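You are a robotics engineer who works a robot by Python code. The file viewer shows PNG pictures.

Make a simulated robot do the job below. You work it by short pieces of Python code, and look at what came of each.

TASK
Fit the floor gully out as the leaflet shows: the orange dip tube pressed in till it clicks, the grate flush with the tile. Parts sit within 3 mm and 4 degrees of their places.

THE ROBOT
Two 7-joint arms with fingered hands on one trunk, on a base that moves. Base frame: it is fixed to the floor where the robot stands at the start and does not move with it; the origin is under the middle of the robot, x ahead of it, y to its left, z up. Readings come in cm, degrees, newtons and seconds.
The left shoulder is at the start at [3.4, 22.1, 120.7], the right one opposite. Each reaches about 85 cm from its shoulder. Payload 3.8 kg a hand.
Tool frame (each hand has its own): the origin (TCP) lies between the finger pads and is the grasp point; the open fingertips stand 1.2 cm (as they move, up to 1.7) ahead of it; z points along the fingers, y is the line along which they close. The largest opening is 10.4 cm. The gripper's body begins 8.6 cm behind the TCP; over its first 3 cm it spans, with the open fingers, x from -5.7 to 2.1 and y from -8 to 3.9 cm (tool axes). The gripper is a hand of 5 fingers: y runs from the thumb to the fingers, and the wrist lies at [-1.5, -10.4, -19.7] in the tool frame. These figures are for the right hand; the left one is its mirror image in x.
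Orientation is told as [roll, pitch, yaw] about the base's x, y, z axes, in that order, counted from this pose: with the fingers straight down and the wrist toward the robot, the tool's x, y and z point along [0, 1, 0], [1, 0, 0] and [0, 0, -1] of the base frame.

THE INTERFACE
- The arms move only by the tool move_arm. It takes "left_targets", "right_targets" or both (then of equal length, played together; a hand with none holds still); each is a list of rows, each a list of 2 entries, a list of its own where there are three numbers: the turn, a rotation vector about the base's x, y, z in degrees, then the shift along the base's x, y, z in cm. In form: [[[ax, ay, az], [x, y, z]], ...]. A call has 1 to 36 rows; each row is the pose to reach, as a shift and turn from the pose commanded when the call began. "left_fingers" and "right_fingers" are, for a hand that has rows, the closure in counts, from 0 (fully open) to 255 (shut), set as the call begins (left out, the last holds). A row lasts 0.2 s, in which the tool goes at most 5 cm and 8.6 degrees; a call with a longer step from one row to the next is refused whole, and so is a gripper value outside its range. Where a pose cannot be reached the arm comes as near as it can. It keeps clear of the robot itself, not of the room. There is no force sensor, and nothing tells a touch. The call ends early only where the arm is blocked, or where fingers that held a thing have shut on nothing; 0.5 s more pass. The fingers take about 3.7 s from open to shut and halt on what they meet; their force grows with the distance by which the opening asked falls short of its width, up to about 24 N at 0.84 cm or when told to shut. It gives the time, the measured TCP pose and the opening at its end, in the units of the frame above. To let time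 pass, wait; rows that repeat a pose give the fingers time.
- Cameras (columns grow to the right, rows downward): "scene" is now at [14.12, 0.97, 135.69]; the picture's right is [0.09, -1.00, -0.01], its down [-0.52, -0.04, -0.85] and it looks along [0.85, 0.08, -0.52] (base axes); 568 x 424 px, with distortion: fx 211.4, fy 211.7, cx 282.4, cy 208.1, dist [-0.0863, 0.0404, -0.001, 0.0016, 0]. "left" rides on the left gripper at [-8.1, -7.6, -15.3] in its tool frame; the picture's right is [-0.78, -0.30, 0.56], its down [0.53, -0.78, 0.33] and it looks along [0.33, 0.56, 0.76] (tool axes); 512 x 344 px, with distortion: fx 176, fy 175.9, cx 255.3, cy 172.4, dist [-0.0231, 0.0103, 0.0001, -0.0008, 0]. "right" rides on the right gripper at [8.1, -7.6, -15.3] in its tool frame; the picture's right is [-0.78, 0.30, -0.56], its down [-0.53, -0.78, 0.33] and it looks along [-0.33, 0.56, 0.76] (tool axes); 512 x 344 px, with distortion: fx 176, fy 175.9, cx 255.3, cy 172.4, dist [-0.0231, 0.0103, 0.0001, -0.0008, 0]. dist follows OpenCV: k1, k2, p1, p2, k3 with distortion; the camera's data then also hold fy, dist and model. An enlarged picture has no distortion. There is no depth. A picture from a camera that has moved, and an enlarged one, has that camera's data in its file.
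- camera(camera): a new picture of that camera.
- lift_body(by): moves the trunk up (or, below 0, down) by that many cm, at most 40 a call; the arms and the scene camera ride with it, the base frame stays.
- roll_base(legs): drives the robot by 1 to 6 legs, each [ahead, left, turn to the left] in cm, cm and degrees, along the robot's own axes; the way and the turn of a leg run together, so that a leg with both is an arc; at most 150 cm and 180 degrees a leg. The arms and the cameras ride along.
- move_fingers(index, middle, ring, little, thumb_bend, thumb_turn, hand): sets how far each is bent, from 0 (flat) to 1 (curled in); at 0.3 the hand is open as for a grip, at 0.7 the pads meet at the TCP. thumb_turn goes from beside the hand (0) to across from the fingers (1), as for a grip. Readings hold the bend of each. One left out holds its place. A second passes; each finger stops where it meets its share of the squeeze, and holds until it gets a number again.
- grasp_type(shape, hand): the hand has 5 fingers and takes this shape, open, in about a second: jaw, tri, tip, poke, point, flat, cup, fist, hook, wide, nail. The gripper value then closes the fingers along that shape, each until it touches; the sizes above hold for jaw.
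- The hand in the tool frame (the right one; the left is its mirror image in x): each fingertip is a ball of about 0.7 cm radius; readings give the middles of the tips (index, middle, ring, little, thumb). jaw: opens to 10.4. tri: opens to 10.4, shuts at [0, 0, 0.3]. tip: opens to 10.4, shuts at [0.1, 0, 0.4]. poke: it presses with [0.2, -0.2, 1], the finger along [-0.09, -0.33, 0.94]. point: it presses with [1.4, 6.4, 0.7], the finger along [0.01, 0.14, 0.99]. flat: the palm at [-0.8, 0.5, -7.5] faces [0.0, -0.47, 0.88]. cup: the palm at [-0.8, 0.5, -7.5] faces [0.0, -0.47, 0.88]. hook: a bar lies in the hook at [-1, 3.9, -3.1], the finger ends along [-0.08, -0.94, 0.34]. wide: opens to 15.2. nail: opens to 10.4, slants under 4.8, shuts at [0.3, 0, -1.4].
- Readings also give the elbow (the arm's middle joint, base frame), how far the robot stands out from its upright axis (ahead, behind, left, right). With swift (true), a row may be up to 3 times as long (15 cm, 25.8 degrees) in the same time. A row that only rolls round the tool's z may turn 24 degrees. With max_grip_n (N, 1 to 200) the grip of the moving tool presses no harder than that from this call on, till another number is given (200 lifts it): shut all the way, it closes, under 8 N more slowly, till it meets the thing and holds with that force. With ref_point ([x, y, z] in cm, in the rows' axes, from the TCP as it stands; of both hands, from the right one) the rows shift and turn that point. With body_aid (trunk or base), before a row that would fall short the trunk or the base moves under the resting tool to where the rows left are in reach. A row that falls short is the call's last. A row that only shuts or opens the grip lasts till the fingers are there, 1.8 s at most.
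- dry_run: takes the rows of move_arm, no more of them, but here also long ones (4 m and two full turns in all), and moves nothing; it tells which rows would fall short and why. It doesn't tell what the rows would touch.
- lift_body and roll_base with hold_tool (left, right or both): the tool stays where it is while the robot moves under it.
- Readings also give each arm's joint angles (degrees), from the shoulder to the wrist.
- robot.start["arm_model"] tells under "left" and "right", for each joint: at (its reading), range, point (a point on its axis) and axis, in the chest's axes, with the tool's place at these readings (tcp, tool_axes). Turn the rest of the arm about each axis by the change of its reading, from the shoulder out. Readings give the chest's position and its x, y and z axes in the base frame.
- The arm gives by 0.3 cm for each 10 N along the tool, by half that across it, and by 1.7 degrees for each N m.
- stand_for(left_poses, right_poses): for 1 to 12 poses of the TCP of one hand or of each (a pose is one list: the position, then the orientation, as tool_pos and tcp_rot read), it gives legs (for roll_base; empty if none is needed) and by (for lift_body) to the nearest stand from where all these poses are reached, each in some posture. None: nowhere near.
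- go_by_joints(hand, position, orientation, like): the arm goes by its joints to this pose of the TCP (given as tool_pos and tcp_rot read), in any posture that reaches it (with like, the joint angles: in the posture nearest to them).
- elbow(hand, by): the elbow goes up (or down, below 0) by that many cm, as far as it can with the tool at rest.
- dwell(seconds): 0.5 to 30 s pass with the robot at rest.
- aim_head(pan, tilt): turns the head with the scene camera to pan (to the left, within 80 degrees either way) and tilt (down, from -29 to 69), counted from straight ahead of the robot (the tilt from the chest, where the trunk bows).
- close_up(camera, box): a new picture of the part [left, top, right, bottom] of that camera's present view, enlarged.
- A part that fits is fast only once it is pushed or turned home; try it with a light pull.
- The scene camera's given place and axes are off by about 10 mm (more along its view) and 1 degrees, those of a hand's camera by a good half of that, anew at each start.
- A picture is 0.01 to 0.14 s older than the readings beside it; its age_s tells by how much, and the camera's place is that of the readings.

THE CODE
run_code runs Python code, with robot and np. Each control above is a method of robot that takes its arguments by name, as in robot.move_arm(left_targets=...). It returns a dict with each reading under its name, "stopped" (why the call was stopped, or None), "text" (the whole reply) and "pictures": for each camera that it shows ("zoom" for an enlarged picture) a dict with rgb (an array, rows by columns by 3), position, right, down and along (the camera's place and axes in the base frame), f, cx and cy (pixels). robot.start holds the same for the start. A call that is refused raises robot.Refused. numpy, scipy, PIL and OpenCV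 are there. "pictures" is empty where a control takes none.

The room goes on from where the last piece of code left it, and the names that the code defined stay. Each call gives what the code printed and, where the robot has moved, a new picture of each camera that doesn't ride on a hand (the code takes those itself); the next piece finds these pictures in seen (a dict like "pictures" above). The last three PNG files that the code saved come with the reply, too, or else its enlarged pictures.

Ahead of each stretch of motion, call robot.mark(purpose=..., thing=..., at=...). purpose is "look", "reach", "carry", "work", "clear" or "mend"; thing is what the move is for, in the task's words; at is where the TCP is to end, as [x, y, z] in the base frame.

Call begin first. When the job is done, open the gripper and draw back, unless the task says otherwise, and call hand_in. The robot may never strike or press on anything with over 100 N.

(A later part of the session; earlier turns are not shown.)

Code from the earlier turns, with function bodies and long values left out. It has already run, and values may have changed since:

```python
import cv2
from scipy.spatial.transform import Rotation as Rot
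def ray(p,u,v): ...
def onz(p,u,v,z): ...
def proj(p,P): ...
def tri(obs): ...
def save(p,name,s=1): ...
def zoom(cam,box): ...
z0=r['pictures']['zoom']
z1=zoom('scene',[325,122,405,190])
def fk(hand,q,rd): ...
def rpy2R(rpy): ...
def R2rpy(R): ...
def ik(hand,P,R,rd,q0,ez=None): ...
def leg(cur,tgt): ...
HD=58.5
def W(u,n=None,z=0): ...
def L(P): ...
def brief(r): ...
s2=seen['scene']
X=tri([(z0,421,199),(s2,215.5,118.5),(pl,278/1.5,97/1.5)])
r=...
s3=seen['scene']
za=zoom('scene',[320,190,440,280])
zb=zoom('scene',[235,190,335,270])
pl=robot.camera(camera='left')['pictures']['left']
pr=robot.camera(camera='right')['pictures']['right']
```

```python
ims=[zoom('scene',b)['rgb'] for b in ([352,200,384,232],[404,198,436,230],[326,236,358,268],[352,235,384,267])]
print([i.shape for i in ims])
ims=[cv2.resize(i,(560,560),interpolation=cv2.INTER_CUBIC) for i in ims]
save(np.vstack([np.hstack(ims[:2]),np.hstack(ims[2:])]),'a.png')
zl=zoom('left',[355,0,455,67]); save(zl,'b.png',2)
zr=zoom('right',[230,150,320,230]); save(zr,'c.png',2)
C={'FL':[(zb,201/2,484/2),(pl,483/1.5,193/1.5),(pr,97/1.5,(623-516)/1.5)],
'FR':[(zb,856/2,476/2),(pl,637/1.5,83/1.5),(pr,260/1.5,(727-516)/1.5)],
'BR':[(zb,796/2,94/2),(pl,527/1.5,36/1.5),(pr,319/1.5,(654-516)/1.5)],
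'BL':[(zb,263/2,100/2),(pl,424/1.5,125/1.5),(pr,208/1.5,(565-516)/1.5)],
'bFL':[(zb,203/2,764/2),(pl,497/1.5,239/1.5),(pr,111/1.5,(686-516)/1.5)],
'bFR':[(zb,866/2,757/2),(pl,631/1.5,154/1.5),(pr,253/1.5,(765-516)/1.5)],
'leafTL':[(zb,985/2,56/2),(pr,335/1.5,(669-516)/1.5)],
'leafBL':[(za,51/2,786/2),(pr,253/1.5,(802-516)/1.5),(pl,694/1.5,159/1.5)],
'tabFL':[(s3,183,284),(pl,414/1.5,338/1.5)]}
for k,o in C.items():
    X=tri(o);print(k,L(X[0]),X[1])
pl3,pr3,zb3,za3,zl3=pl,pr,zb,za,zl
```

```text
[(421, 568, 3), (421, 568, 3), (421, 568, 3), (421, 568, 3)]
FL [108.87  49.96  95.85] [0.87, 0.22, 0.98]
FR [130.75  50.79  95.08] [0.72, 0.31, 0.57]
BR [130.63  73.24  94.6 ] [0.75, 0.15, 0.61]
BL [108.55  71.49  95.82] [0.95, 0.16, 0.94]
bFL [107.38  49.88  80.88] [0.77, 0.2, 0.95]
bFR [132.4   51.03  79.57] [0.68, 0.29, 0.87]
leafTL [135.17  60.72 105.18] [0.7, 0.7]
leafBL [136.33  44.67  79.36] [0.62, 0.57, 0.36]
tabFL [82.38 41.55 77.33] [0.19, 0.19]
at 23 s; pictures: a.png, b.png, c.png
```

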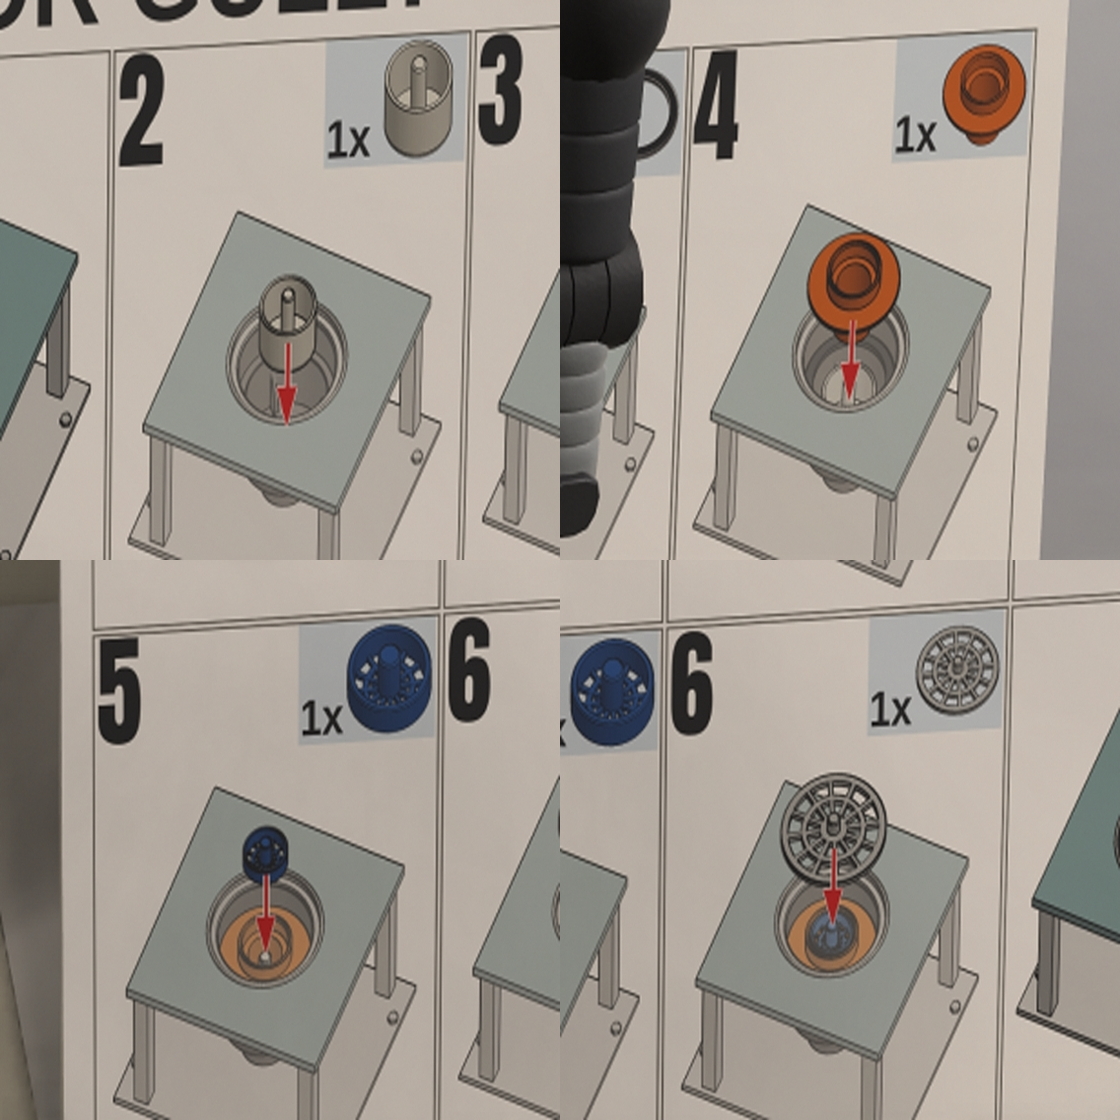

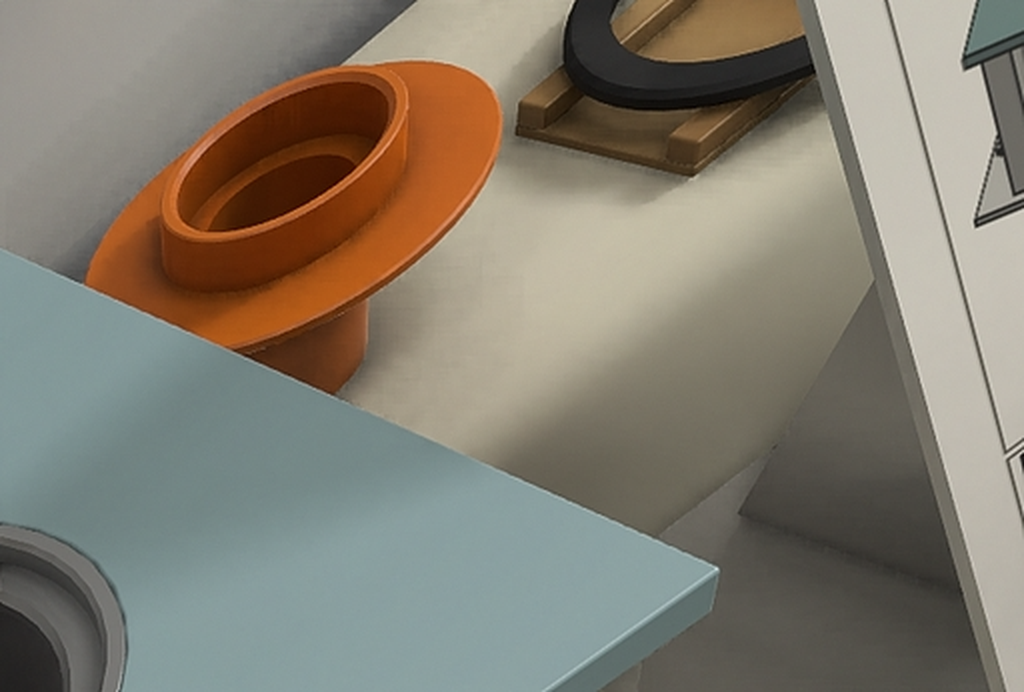

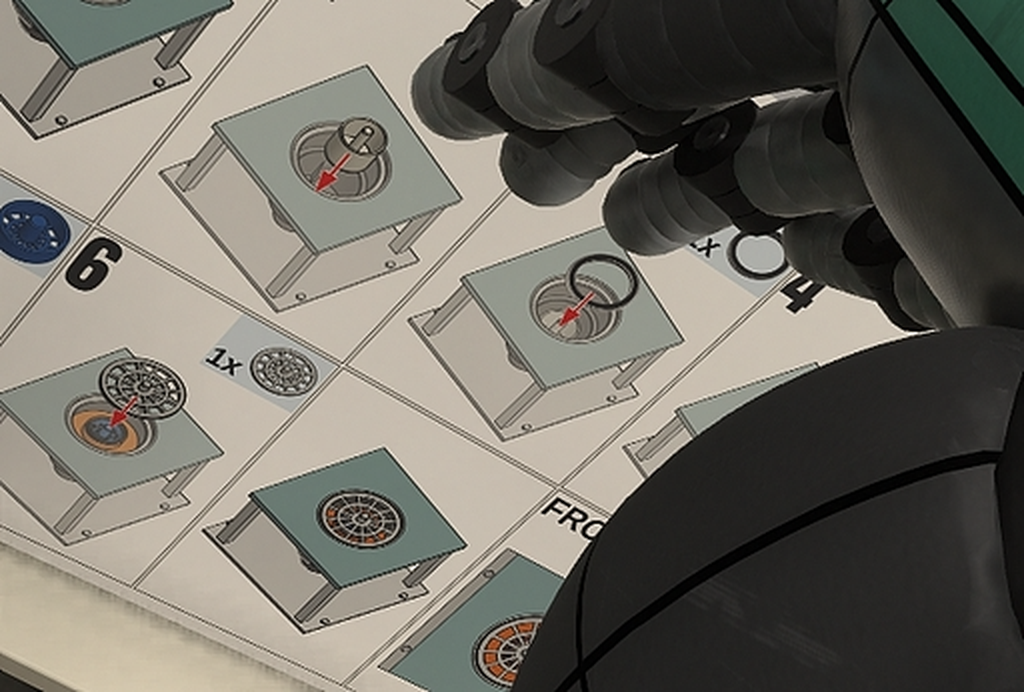

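```python
robot.mark(purpose='look',thing='floor gully and table edge',at=r['right_tool_pos'])
r=robot.aim_head(pan=0,tilt=62); print(r['chest position'],r['chest axes'],r['trunk travel left (down, up)'])
print('legs',L(onz(s3,227,352,0)),L(onz(s3,379,351,0)),L(onz(s3,377,318,0)))
print('table back',L(onz(s3,212,208,79.5)),L(onz(s3,445,279,79.5)),L(onz(s3,183,284,79.5)))
print('blue',L(onz(z0,115,258,80)),'cup',L(onz(z0,157,238,80)),'grate',L(onz(z0,262,175,82)))
X=tri([(zl3,285/2,157/2),(zb3,1030/2,168/2)]);print('orange',L(X[0]),X[1])
print(robot.stand_for(right_poses=[[*W(165,83,82),0,0,HD],[*W(152,83,81),0,0,HD],[*W(120,61,90),0,0,HD],[*W(120,61,110),0,0,HD]],left_poses=[[*W(113,83,82),0,0,HD],[*W(126,83,85),0,0,HD],[*W(120,61,90),0,0,HD],[*W(120,61,110),0,0,HD]])['text'])
```

```text
[94.6, -75.21, 134.18] [[0.5247, 0.8513, -0.0063], [-0.8513, 0.5247, 0.0], [0.0033, 0.0054, 1.0]] [-41.2, 4.5]
legs [85.8  41.99  0.  ] [180.2   41.89   0.  ] [185.93  62.16   0.  ]
table back [83.21 85.13 79.5 ] [181.46  41.48  79.5 ] [83.74 40.23 79.5 ]
blue [113.51  77.02  80.  ] cup [126.2   75.68  80.  ] grate [168.64  73.12  82.  ]
orange [143.44  80.34  84.41] [0.07, 0.07]
legs: [[30.0, -7.5, 0.0]]
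by: -30.0
at 25 s; pictures: scene
```

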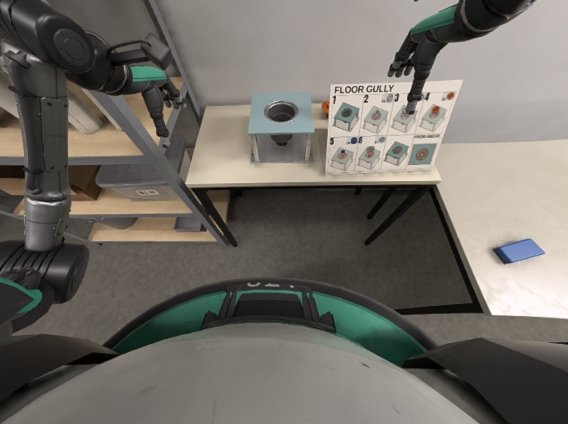

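```python
s4=seen['scene'];print(s4['position'],L(s4['position']))
print(L(onz(z1,97/2,430/2,79.5)),L(onz(z1,752/2,549/2,79.5)),L(onz(z1,185/2,466/2,81.5)),L(onz(z1,347/2,497/2,95)))
def Rt(yaw=0,pitch=0,roll=0):
    return rpy2R([roll,pitch,HD+yaw])
def fake(u,n,hd=HD,z=134.18,pitch=-0.3,off=-2.9):
    C=Rot.from_euler('ZY',[hd,pitch],degrees=True).as_matrix()
    c=W(u,n,z)+off*np.array([np.cos(np.radians(hd)),np.sin(np.radians(hd)),0])
    return {'chest axes':C.T,'chest position':c}
qr=np.array(r['right_joint angles']);ql=np.array(r['left_joint angles'])
for st in [(135,22,HD,134.2,0,-2.9),(135,22,HD,121,4.7,-.8),(142,27,HD,128,2,-2)]:
  rd=fake(*st);print(st)
  for nm,P in dict(blue=(113,78,82),cup=(126,78,85),org=(143,79,84),ring=(158,78,81),grate=(174,78,82),hole=(120,61,89),above=(120,61,108)).items():
    for yaw in (0,30):
      q,e,el=ik('right',W(*P),Rt(yaw),rd,qr,130);pts=fk('right',q,rd)[2]
      print(' ',nm,yaw,round(e,1),q.round(),L(el).round(),L(pts[5]).round())
```

```text
[100.01 -66.46 144.35] [120.    -4.41 144.35]
[178.87  84.99  79.5 ] [180.43  39.93  79.5 ] [169.14  73.9   81.5 ] [130.04  49.1   95.  ]
(135, 22, 58.5, 134.2, 0, -2.9)
  blue 0 7.1 [  53.  -23.  -90.   24. -161.   43. -102.] [143.  44. 119.] [121.  63. 104.]
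  blue 30 5.6 [  54.  -23.  -90.   18. -140.   26. -144.] [143.  44. 119.] [124.  65. 103.]
  cup 0 0.0 [  74.  -20. -147.   34. -103.   35.  -93.] [146.  48. 124.] [128.  68. 105.]
  cup 30 0.0 [  76.  -12. -144.   39.  -91.   16. -133.] [149.  50. 125.] [133.  70. 105.]
  org 0 0.0 [  81.    9. -138.   62. -133.   31.  -80.] [160.  51. 127.] [144.  69. 104.]
  org 30 0.0 [  80.   13. -139.   58. -111.    8. -129.] [162.  51. 127.] [150.  71. 104.]
  ring 0 0.0 [  78.   27. -138.   64. -149.   20.  -77.] [169.  49. 126.] [159.  68. 101.]
  ring 30 1.5 [  72.   34. -126.   60.  -90.    5. -172.] [171.  47. 125.] [163.  68. 101.]
  grate 0 0.0 [  77.   38. -142.   53. -106.    1. -126.] [174.  46. 127.] [175.  68. 102.]
  grate 30 0.0 [  69.   32. -147.   30. -153.  -32.  -95.] [171.  46. 123.] [181.  70. 102.]
  hole 0 0.0 [  82.  -14. -129.   79. -133.   64.  -61.] [148.  50. 129.] [121.  51. 109.]
  hole 30 0.0 [  82.   -4. -127.   85. -144.   46.  -84.] [153.  52. 129.] [127.  53. 109.]
  above 0 0.0 [  81.    0.  -94.   97. -136.   93.  -83.] [154.  52. 130.] [121.  51. 128.]
  above 30 0.0 [  81.   10.  -93.  104. -134.   73. -110.] [159.  52. 130.] [127.  53. 128.]
(135, 22, 58.5, 121, 4.7, -0.8)
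  blue 0 1.9 [  70.  -23.  -90.   36. -147.   61. -106.] [143.  49. 110.] [117.  66. 102.]
  blue 30 0.0 [  81.  -23. -116.   32. -105.   37. -138.] [143.  50. 113.] [120.  70. 102.]
  cup 0 0.0 [ 112.  -17. -147.   70.  -96.   37.  -79.] [147.  52. 126.] [127.  68. 105.]
  cup 30 0.0 [ 111.   -9. -147.   73.  -98.   17. -108.] [151.  53. 127.] [133.  70. 105.]
  org 0 0.0 [ 113.   12. -147.   90. -123.   34.  -74.] [161.  53. 128.] [144.  69. 104.]
  org 30 0.0 [ 112.   18. -147.   87. -116.   12. -112.] [165.  53. 127.] [150.  71. 104.]
  ring 0 0.0 [ 109.   37. -147.   93. -139.   28.  -83.] [173.  49. 124.] [159.  68. 101.]
  ring 30 0.0 [ 108.   40. -147.   86.  -83.    7. -166.] [175.  48. 124.] [165.  70. 101.]
  grate 0 0.0 [ 110.   56. -147.   84. -114.   16. -126.] [180.  43. 123.] [175.  68. 102.]
  grate 30 5.3 [ 110.   58. -147.   87.  -93.    9. -172.] [181.  42. 123.] [176.  66. 101.]
  hole 0 0.0 [ 115.  -14. -124.   98. -112.   64.  -58.] [148.  52. 129.] [121.  51. 109.]
  hole 30 0.0 [ 114.   -4. -125.  104. -126.   47.  -80.] [153.  53. 129.] [127.  53. 109.]
  above 0 0.0 [ 112.    0.  -91.  100. -109.   92.  -80.] [154.  53. 129.] [121.  51. 128.]
  above 30 0.0 [ 112.   10.  -92.  107. -109.   72. -107.] [159.  53. 129.] [127.  53. 128.]
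(142, 27, 58.5, 128, 2, -2)
  blue 0 6.9 [  57.  -23.  -90.   40. -161.   57.  -97.] [150.  50. 113.] [122.  64. 103.]
  blue 30 4.5 [  58.  -23.  -90.   34. -148.   40. -131.] [150.  50. 114.] [124.  67. 102.]
  cup 0 0.0 [  89.  -23. -139.   54. -109.   47.  -79.] [151.  55. 124.] [128.  68. 105.]
  cup 30 0.0 [  94.  -19. -146.   61. -109.   22.  -98.] [153.  56. 127.] [133.  70. 105.]
  org 0 0.0 [  96.    4. -140.   83. -132.   43.  -66.] [164.  58. 128.] [144.  69. 104.]
  org 30 0.0 [  96.   12. -140.   83. -140.   22.  -91.] [168.  58. 128.] [150.  71. 104.]
  ring 0 0.0 [  96.   26. -146.   92. -152.   36.  -62.] [175.  56. 127.] [159.  68. 101.]
  ring 30 0.0 [  93.   34. -142.   87. -158.   13.  -91.] [179.  54. 126.] [165.  70. 101.]
  grate 0 0.0 [  96.   51. -143.   90. -156.   23.  -82.] [186.  49. 127.] [175.  68. 102.]
  grate 30 1.4 [  96.   52. -145.   85.  -90.    1. -172.] [186.  49. 127.] [179.  69. 102.]
  hole 0 0.0 [  87.  -23. -120.   80. -127.   76.  -62.] [150.  55. 124.] [122.  51. 109.]
  hole 30 0.0 [  97.  -19. -127.   89. -131.   51.  -76.] [153.  56. 129.] [127.  53. 109.]
  above 0 0.0 [  96.  -15.  -92.   91. -122.   96.  -76.] [154.  56. 130.] [121.  51. 128.]
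  above 30 0.0 [  96.   -4.  -93.  100. -123.   78. -101.] [159.  58. 130.] [127.  53. 128.]
at 25 s; pictures: none, as the robot has not moved
```

```python
robot.mark(purpose='reach',thing='parts of the floor gully',at=list(W(112,68,115)))
r=robot.roll_base(legs=[leg(r['robot x, y, heading'],[*W(135,24)[:2],HD])]); brief(r)
def cam(c): return robot.camera(camera=c)['pictures'][c]
pl=cam('left');pr=cam('right');save(pl,'a.png',2);save(pr,'b.png',2)
```

```text
t 28.5 stopped None base [127.7, -50.35, 58.6] [135.19  23.79   0.  ] out [55.1, 39.3, 44.9, 55.0]
left [112.2   68.45 115.25] [0.1, -0.1, 59.0] open 10.35 q [23.8, 32.8, -9.2, 127.8, 29.6, -104.6, 26.9]
right [158.73  71.94 120.1 ] [0.0, 0.2, 59.0] open 10.36 q [60.4, 63.3, -46.2, 119.7, -121.3, 85.7, -133.5]
at 28 s; pictures: scene, a.png, b.png
```

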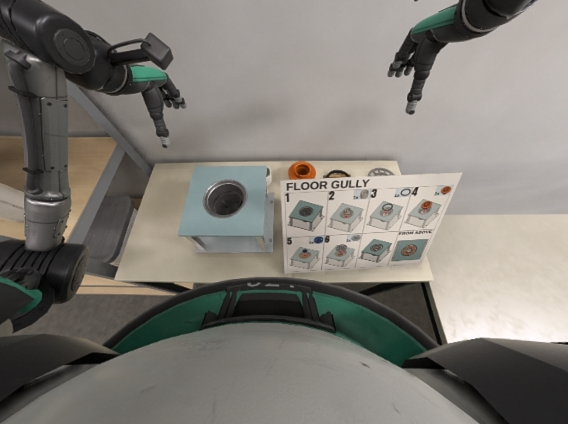

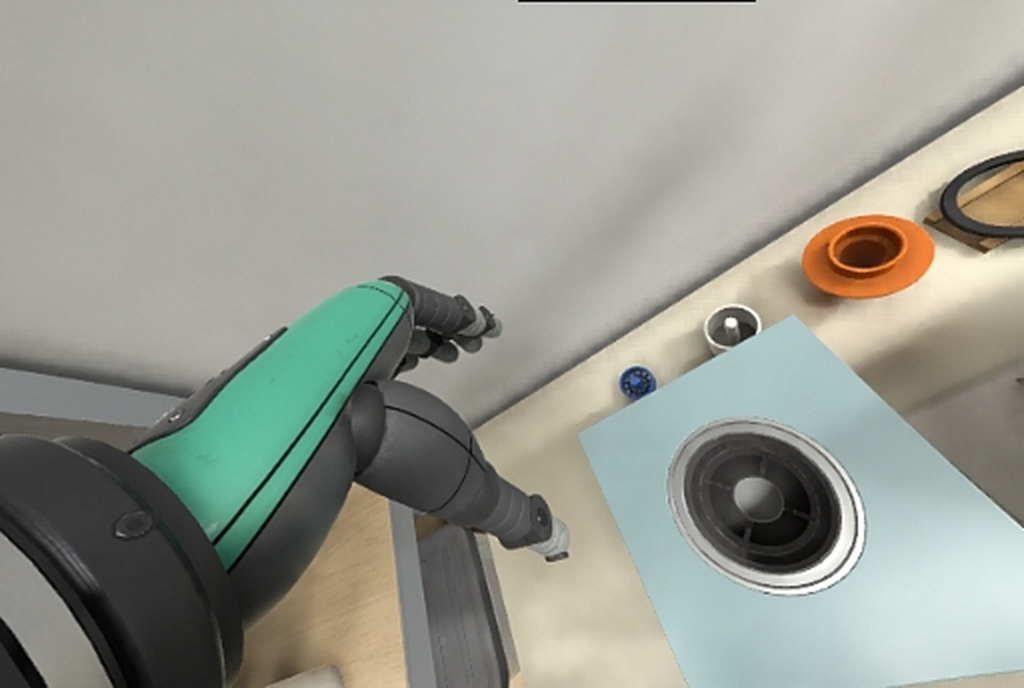

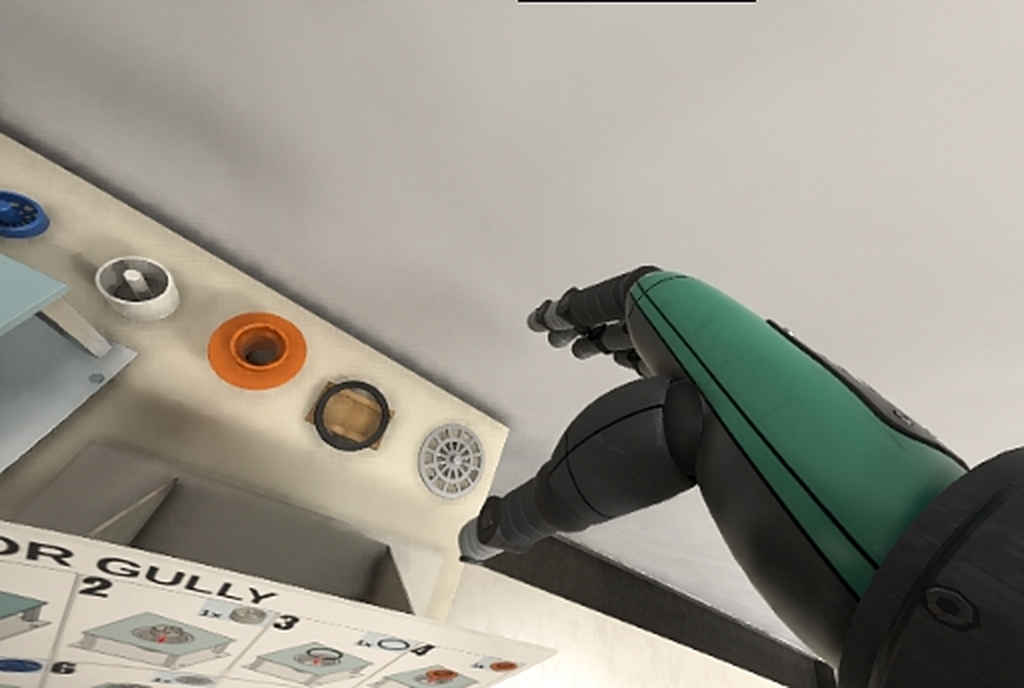

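```python
s5=seen['scene'];pl5,pr5=pl,pr;r5=r
A={}
A['lg']=zoom('left',[310,203,456,301]); save(A['lg'],'a.png',2)
A['lc']=zoom('left',[300,145,390,205]); save(A['lc'],'b.png',2)
A['lo']=zoom('left',[395,70,511,152]); save(A['lo'],'c.png',2)
```

```text
at 28 s; pictures: a.png, b.png, c.png
```

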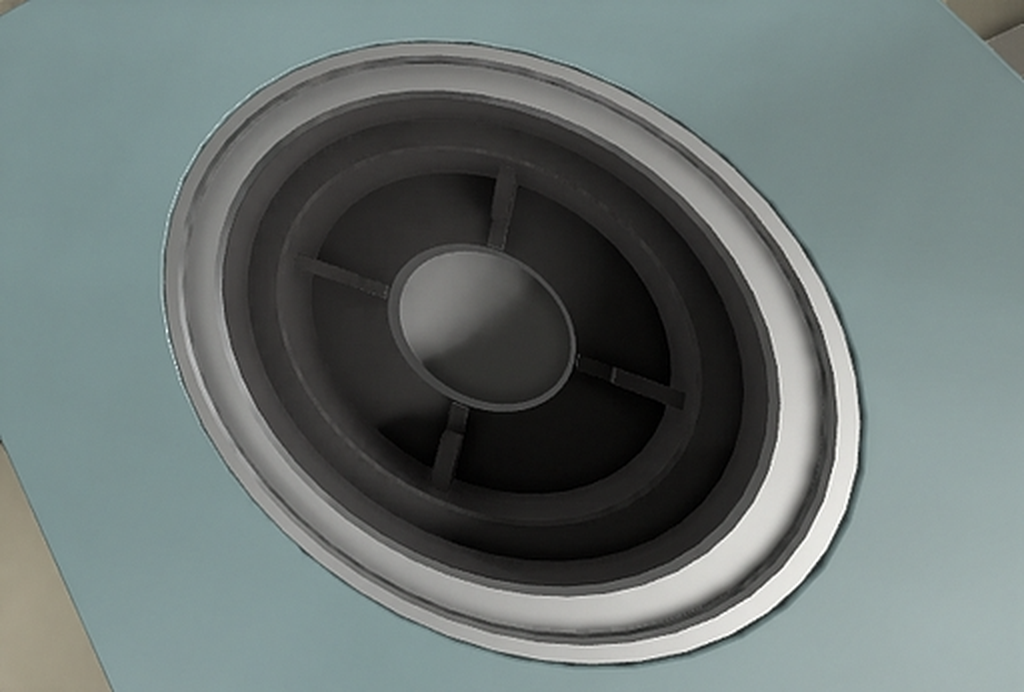

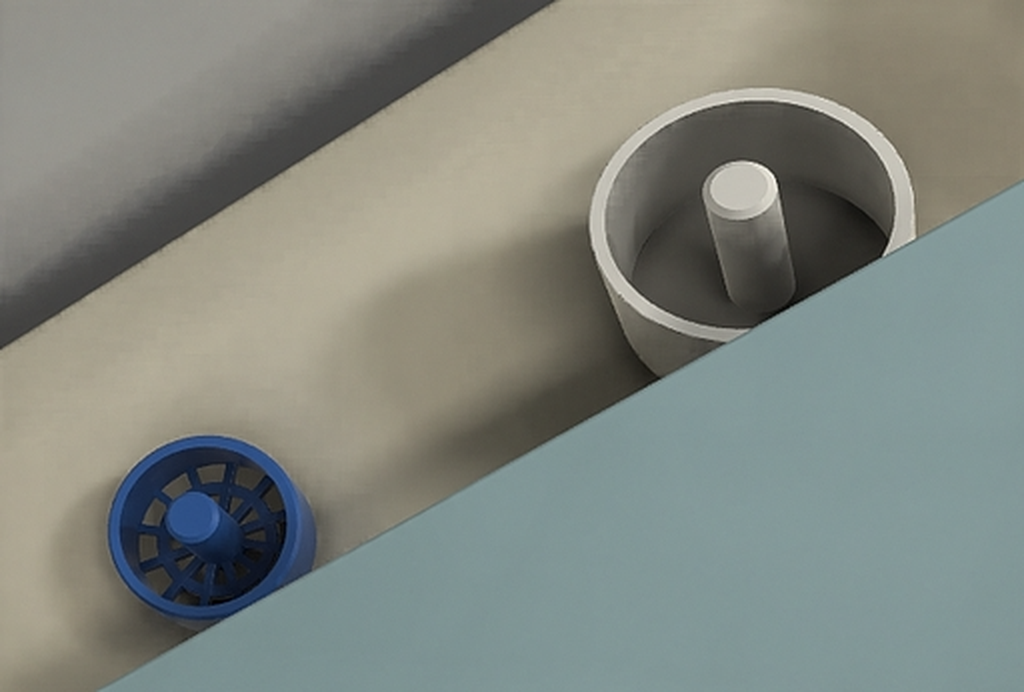

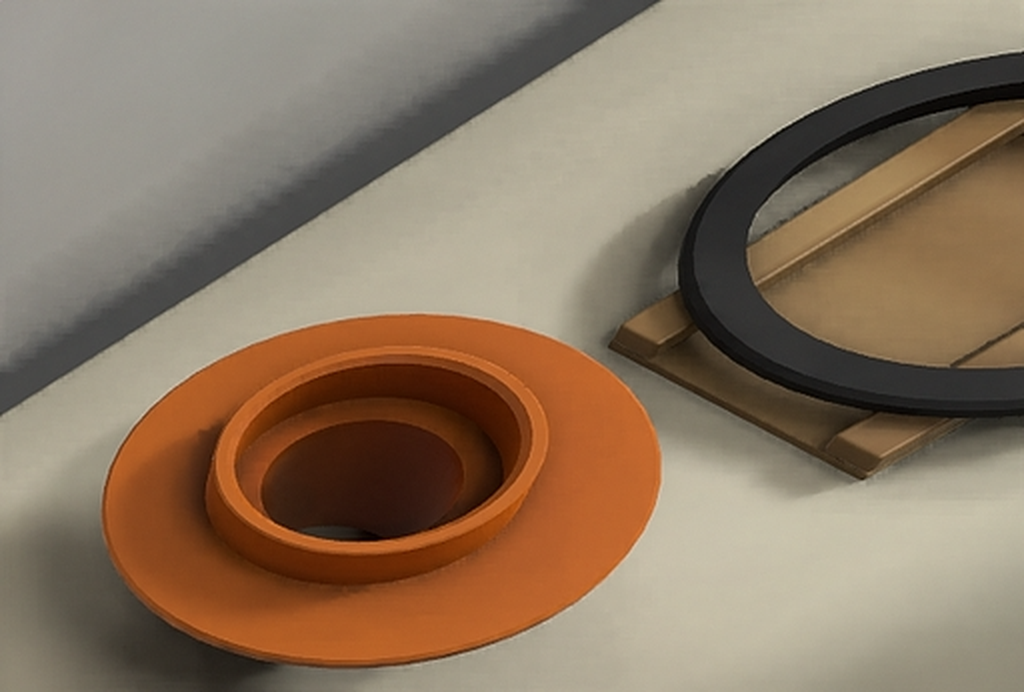

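```python
A['rc']=zoom('right',[0,92,104,162]); save(A['rc'],'a.png',2)
A['ro']=zoom('right',[95,152,207,228]); save(A['ro'],'b.png',2)
A['rg']=zoom('right',[150,186,250,253]); save(A['rg'],'c.png',2)
```

```text
at 28 s; pictures: a.png, b.png, c.png
```

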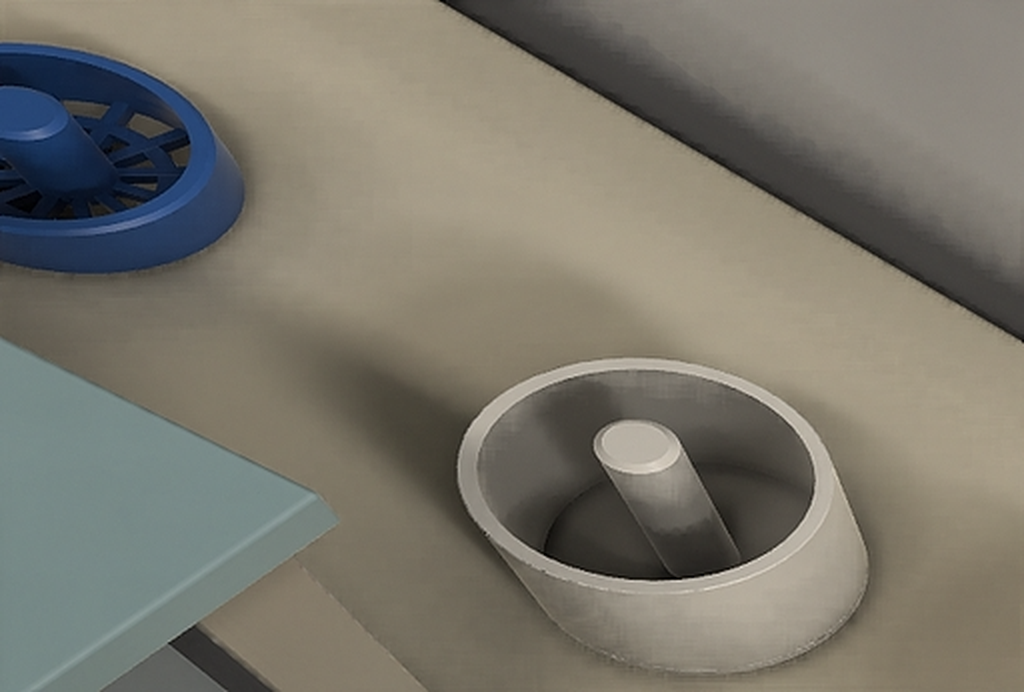

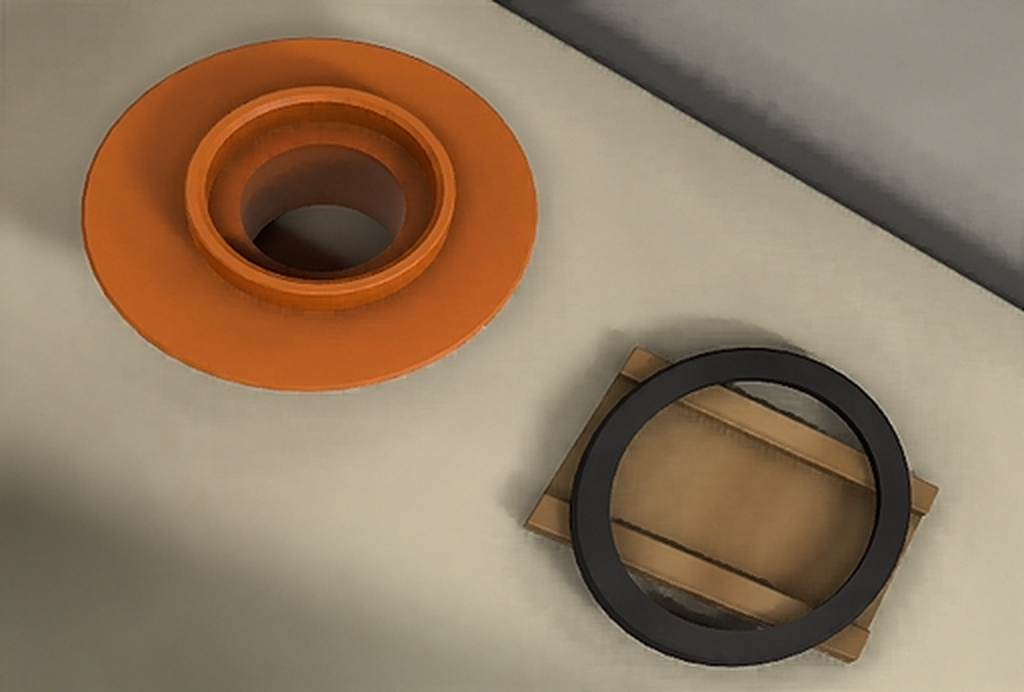

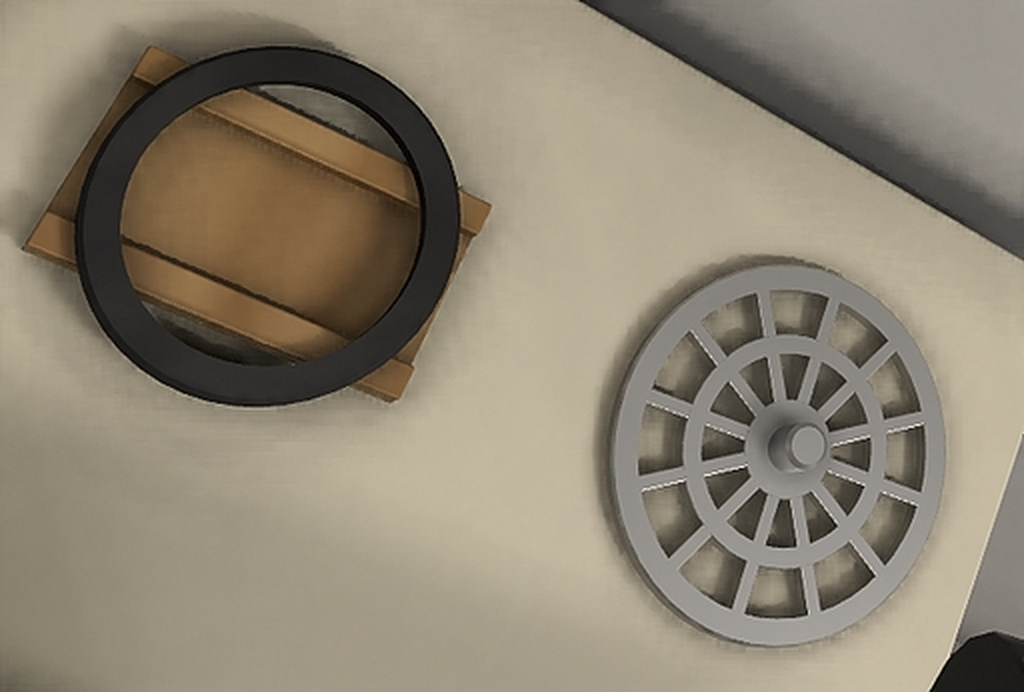

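```python
A['sg']=zoom('scene',[165,160,290,255]); save(A['sg'],'a.png',2)
A['sp']=zoom('scene',[278,130,402,222]); save(A['sp'],'b.png',2)
A['sh']=zoom('scene',[50,25,220,152]); save(A['sh'],'c.png',2)
```

```text
at 28 s; pictures: a.png, b.png, c.png
```

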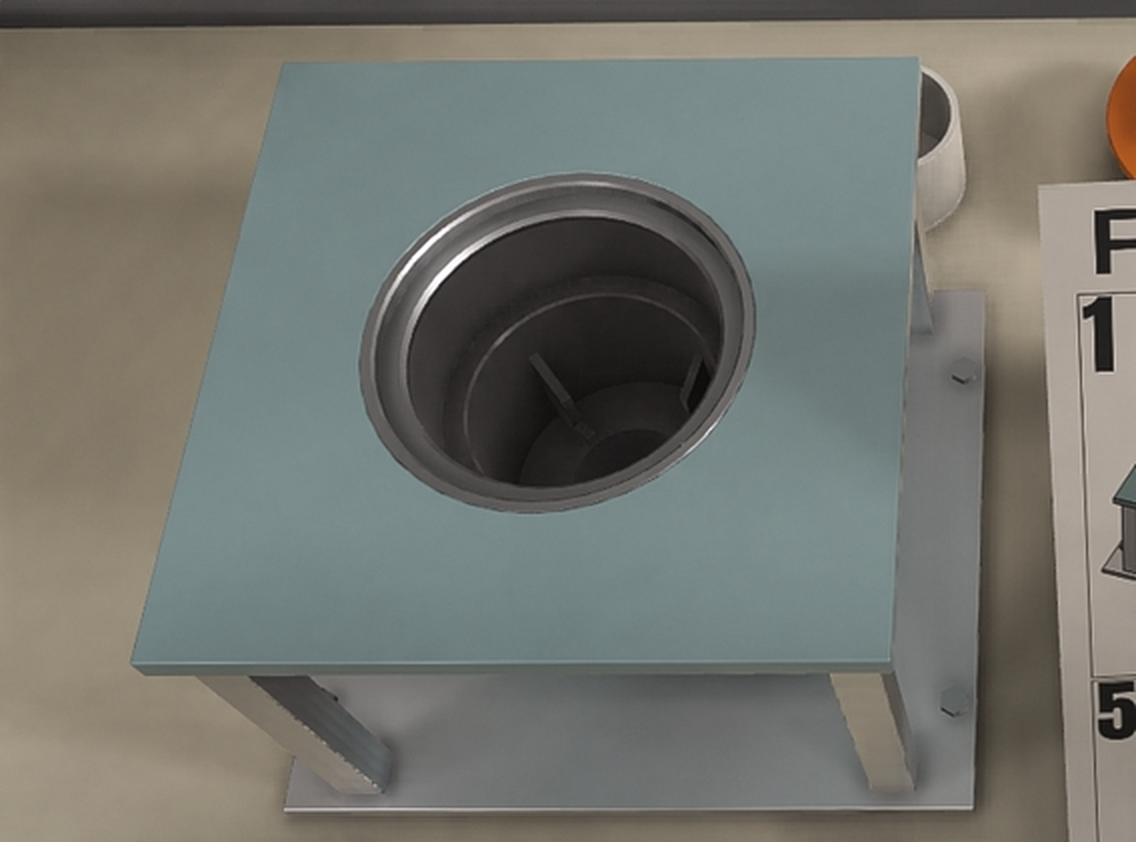

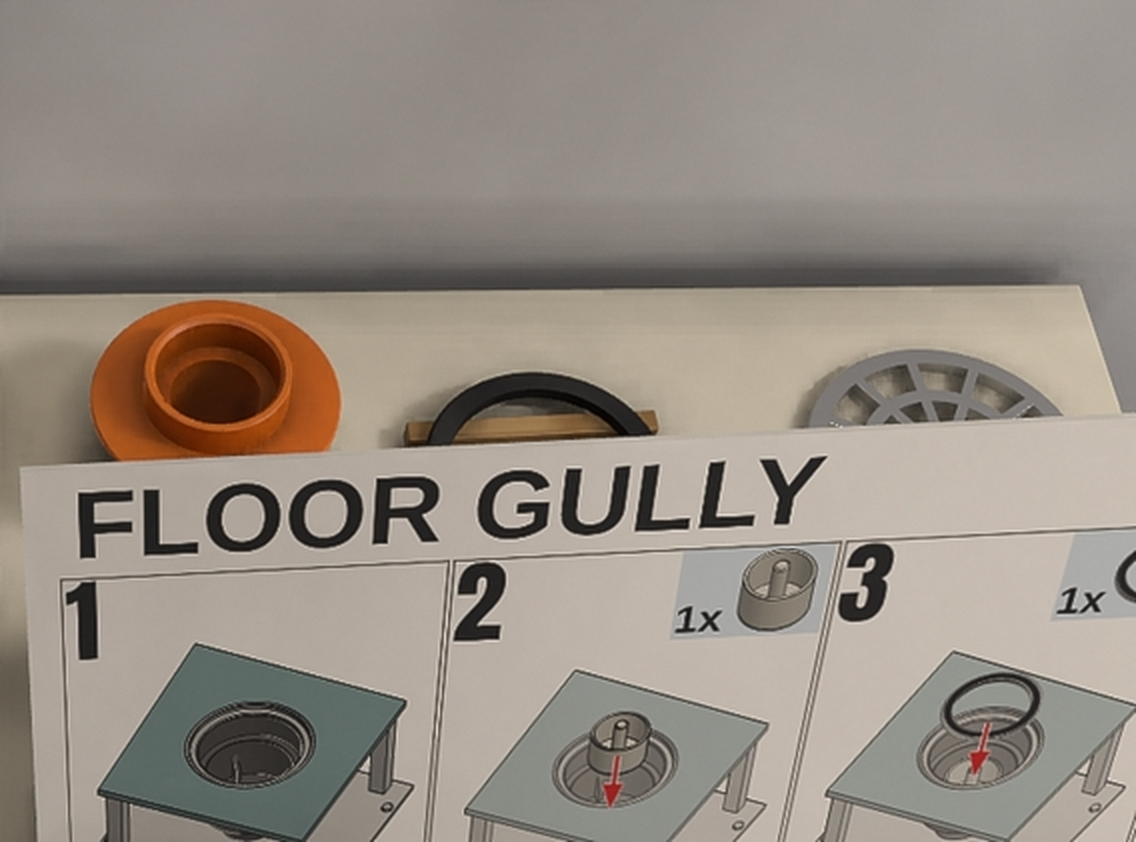

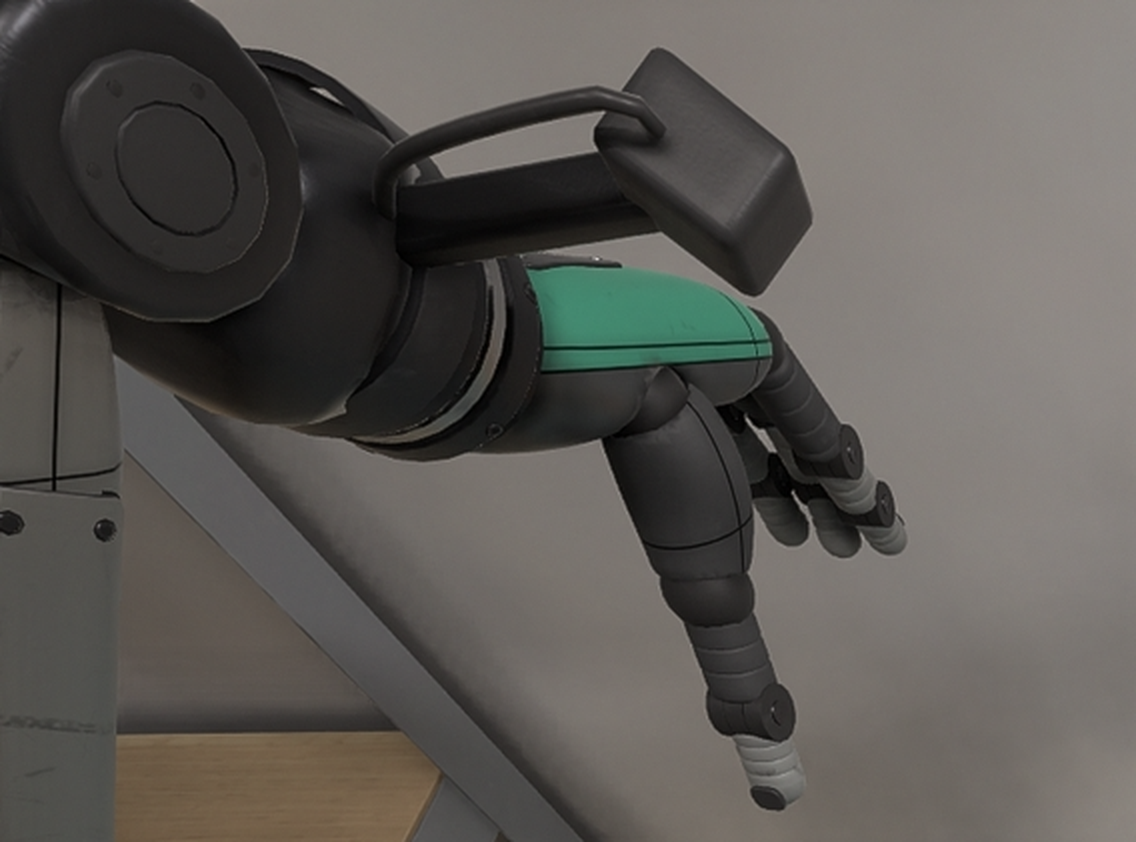

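```python
A['lt']=zoom('left',[280,150,511,343]); save(A['lt'],'a.png',2)
A['rt']=zoom('right',[0,130,110,240]); save(A['rt'],'b.png',2)
A['rl']=zoom('right',[150,205,330,343]); save(A['rl'],'c.png',2)
A['sl']=zoom('scene',[275,150,470,290]); save(A['sl'],'d.png',2)
save(A['lt'],'a.png',2);save(A['rt'],'b.png',2);save(A['rl'],'c.png',2)
```

```text
at 28 s; pictures: a.png, b.png, c.png
```

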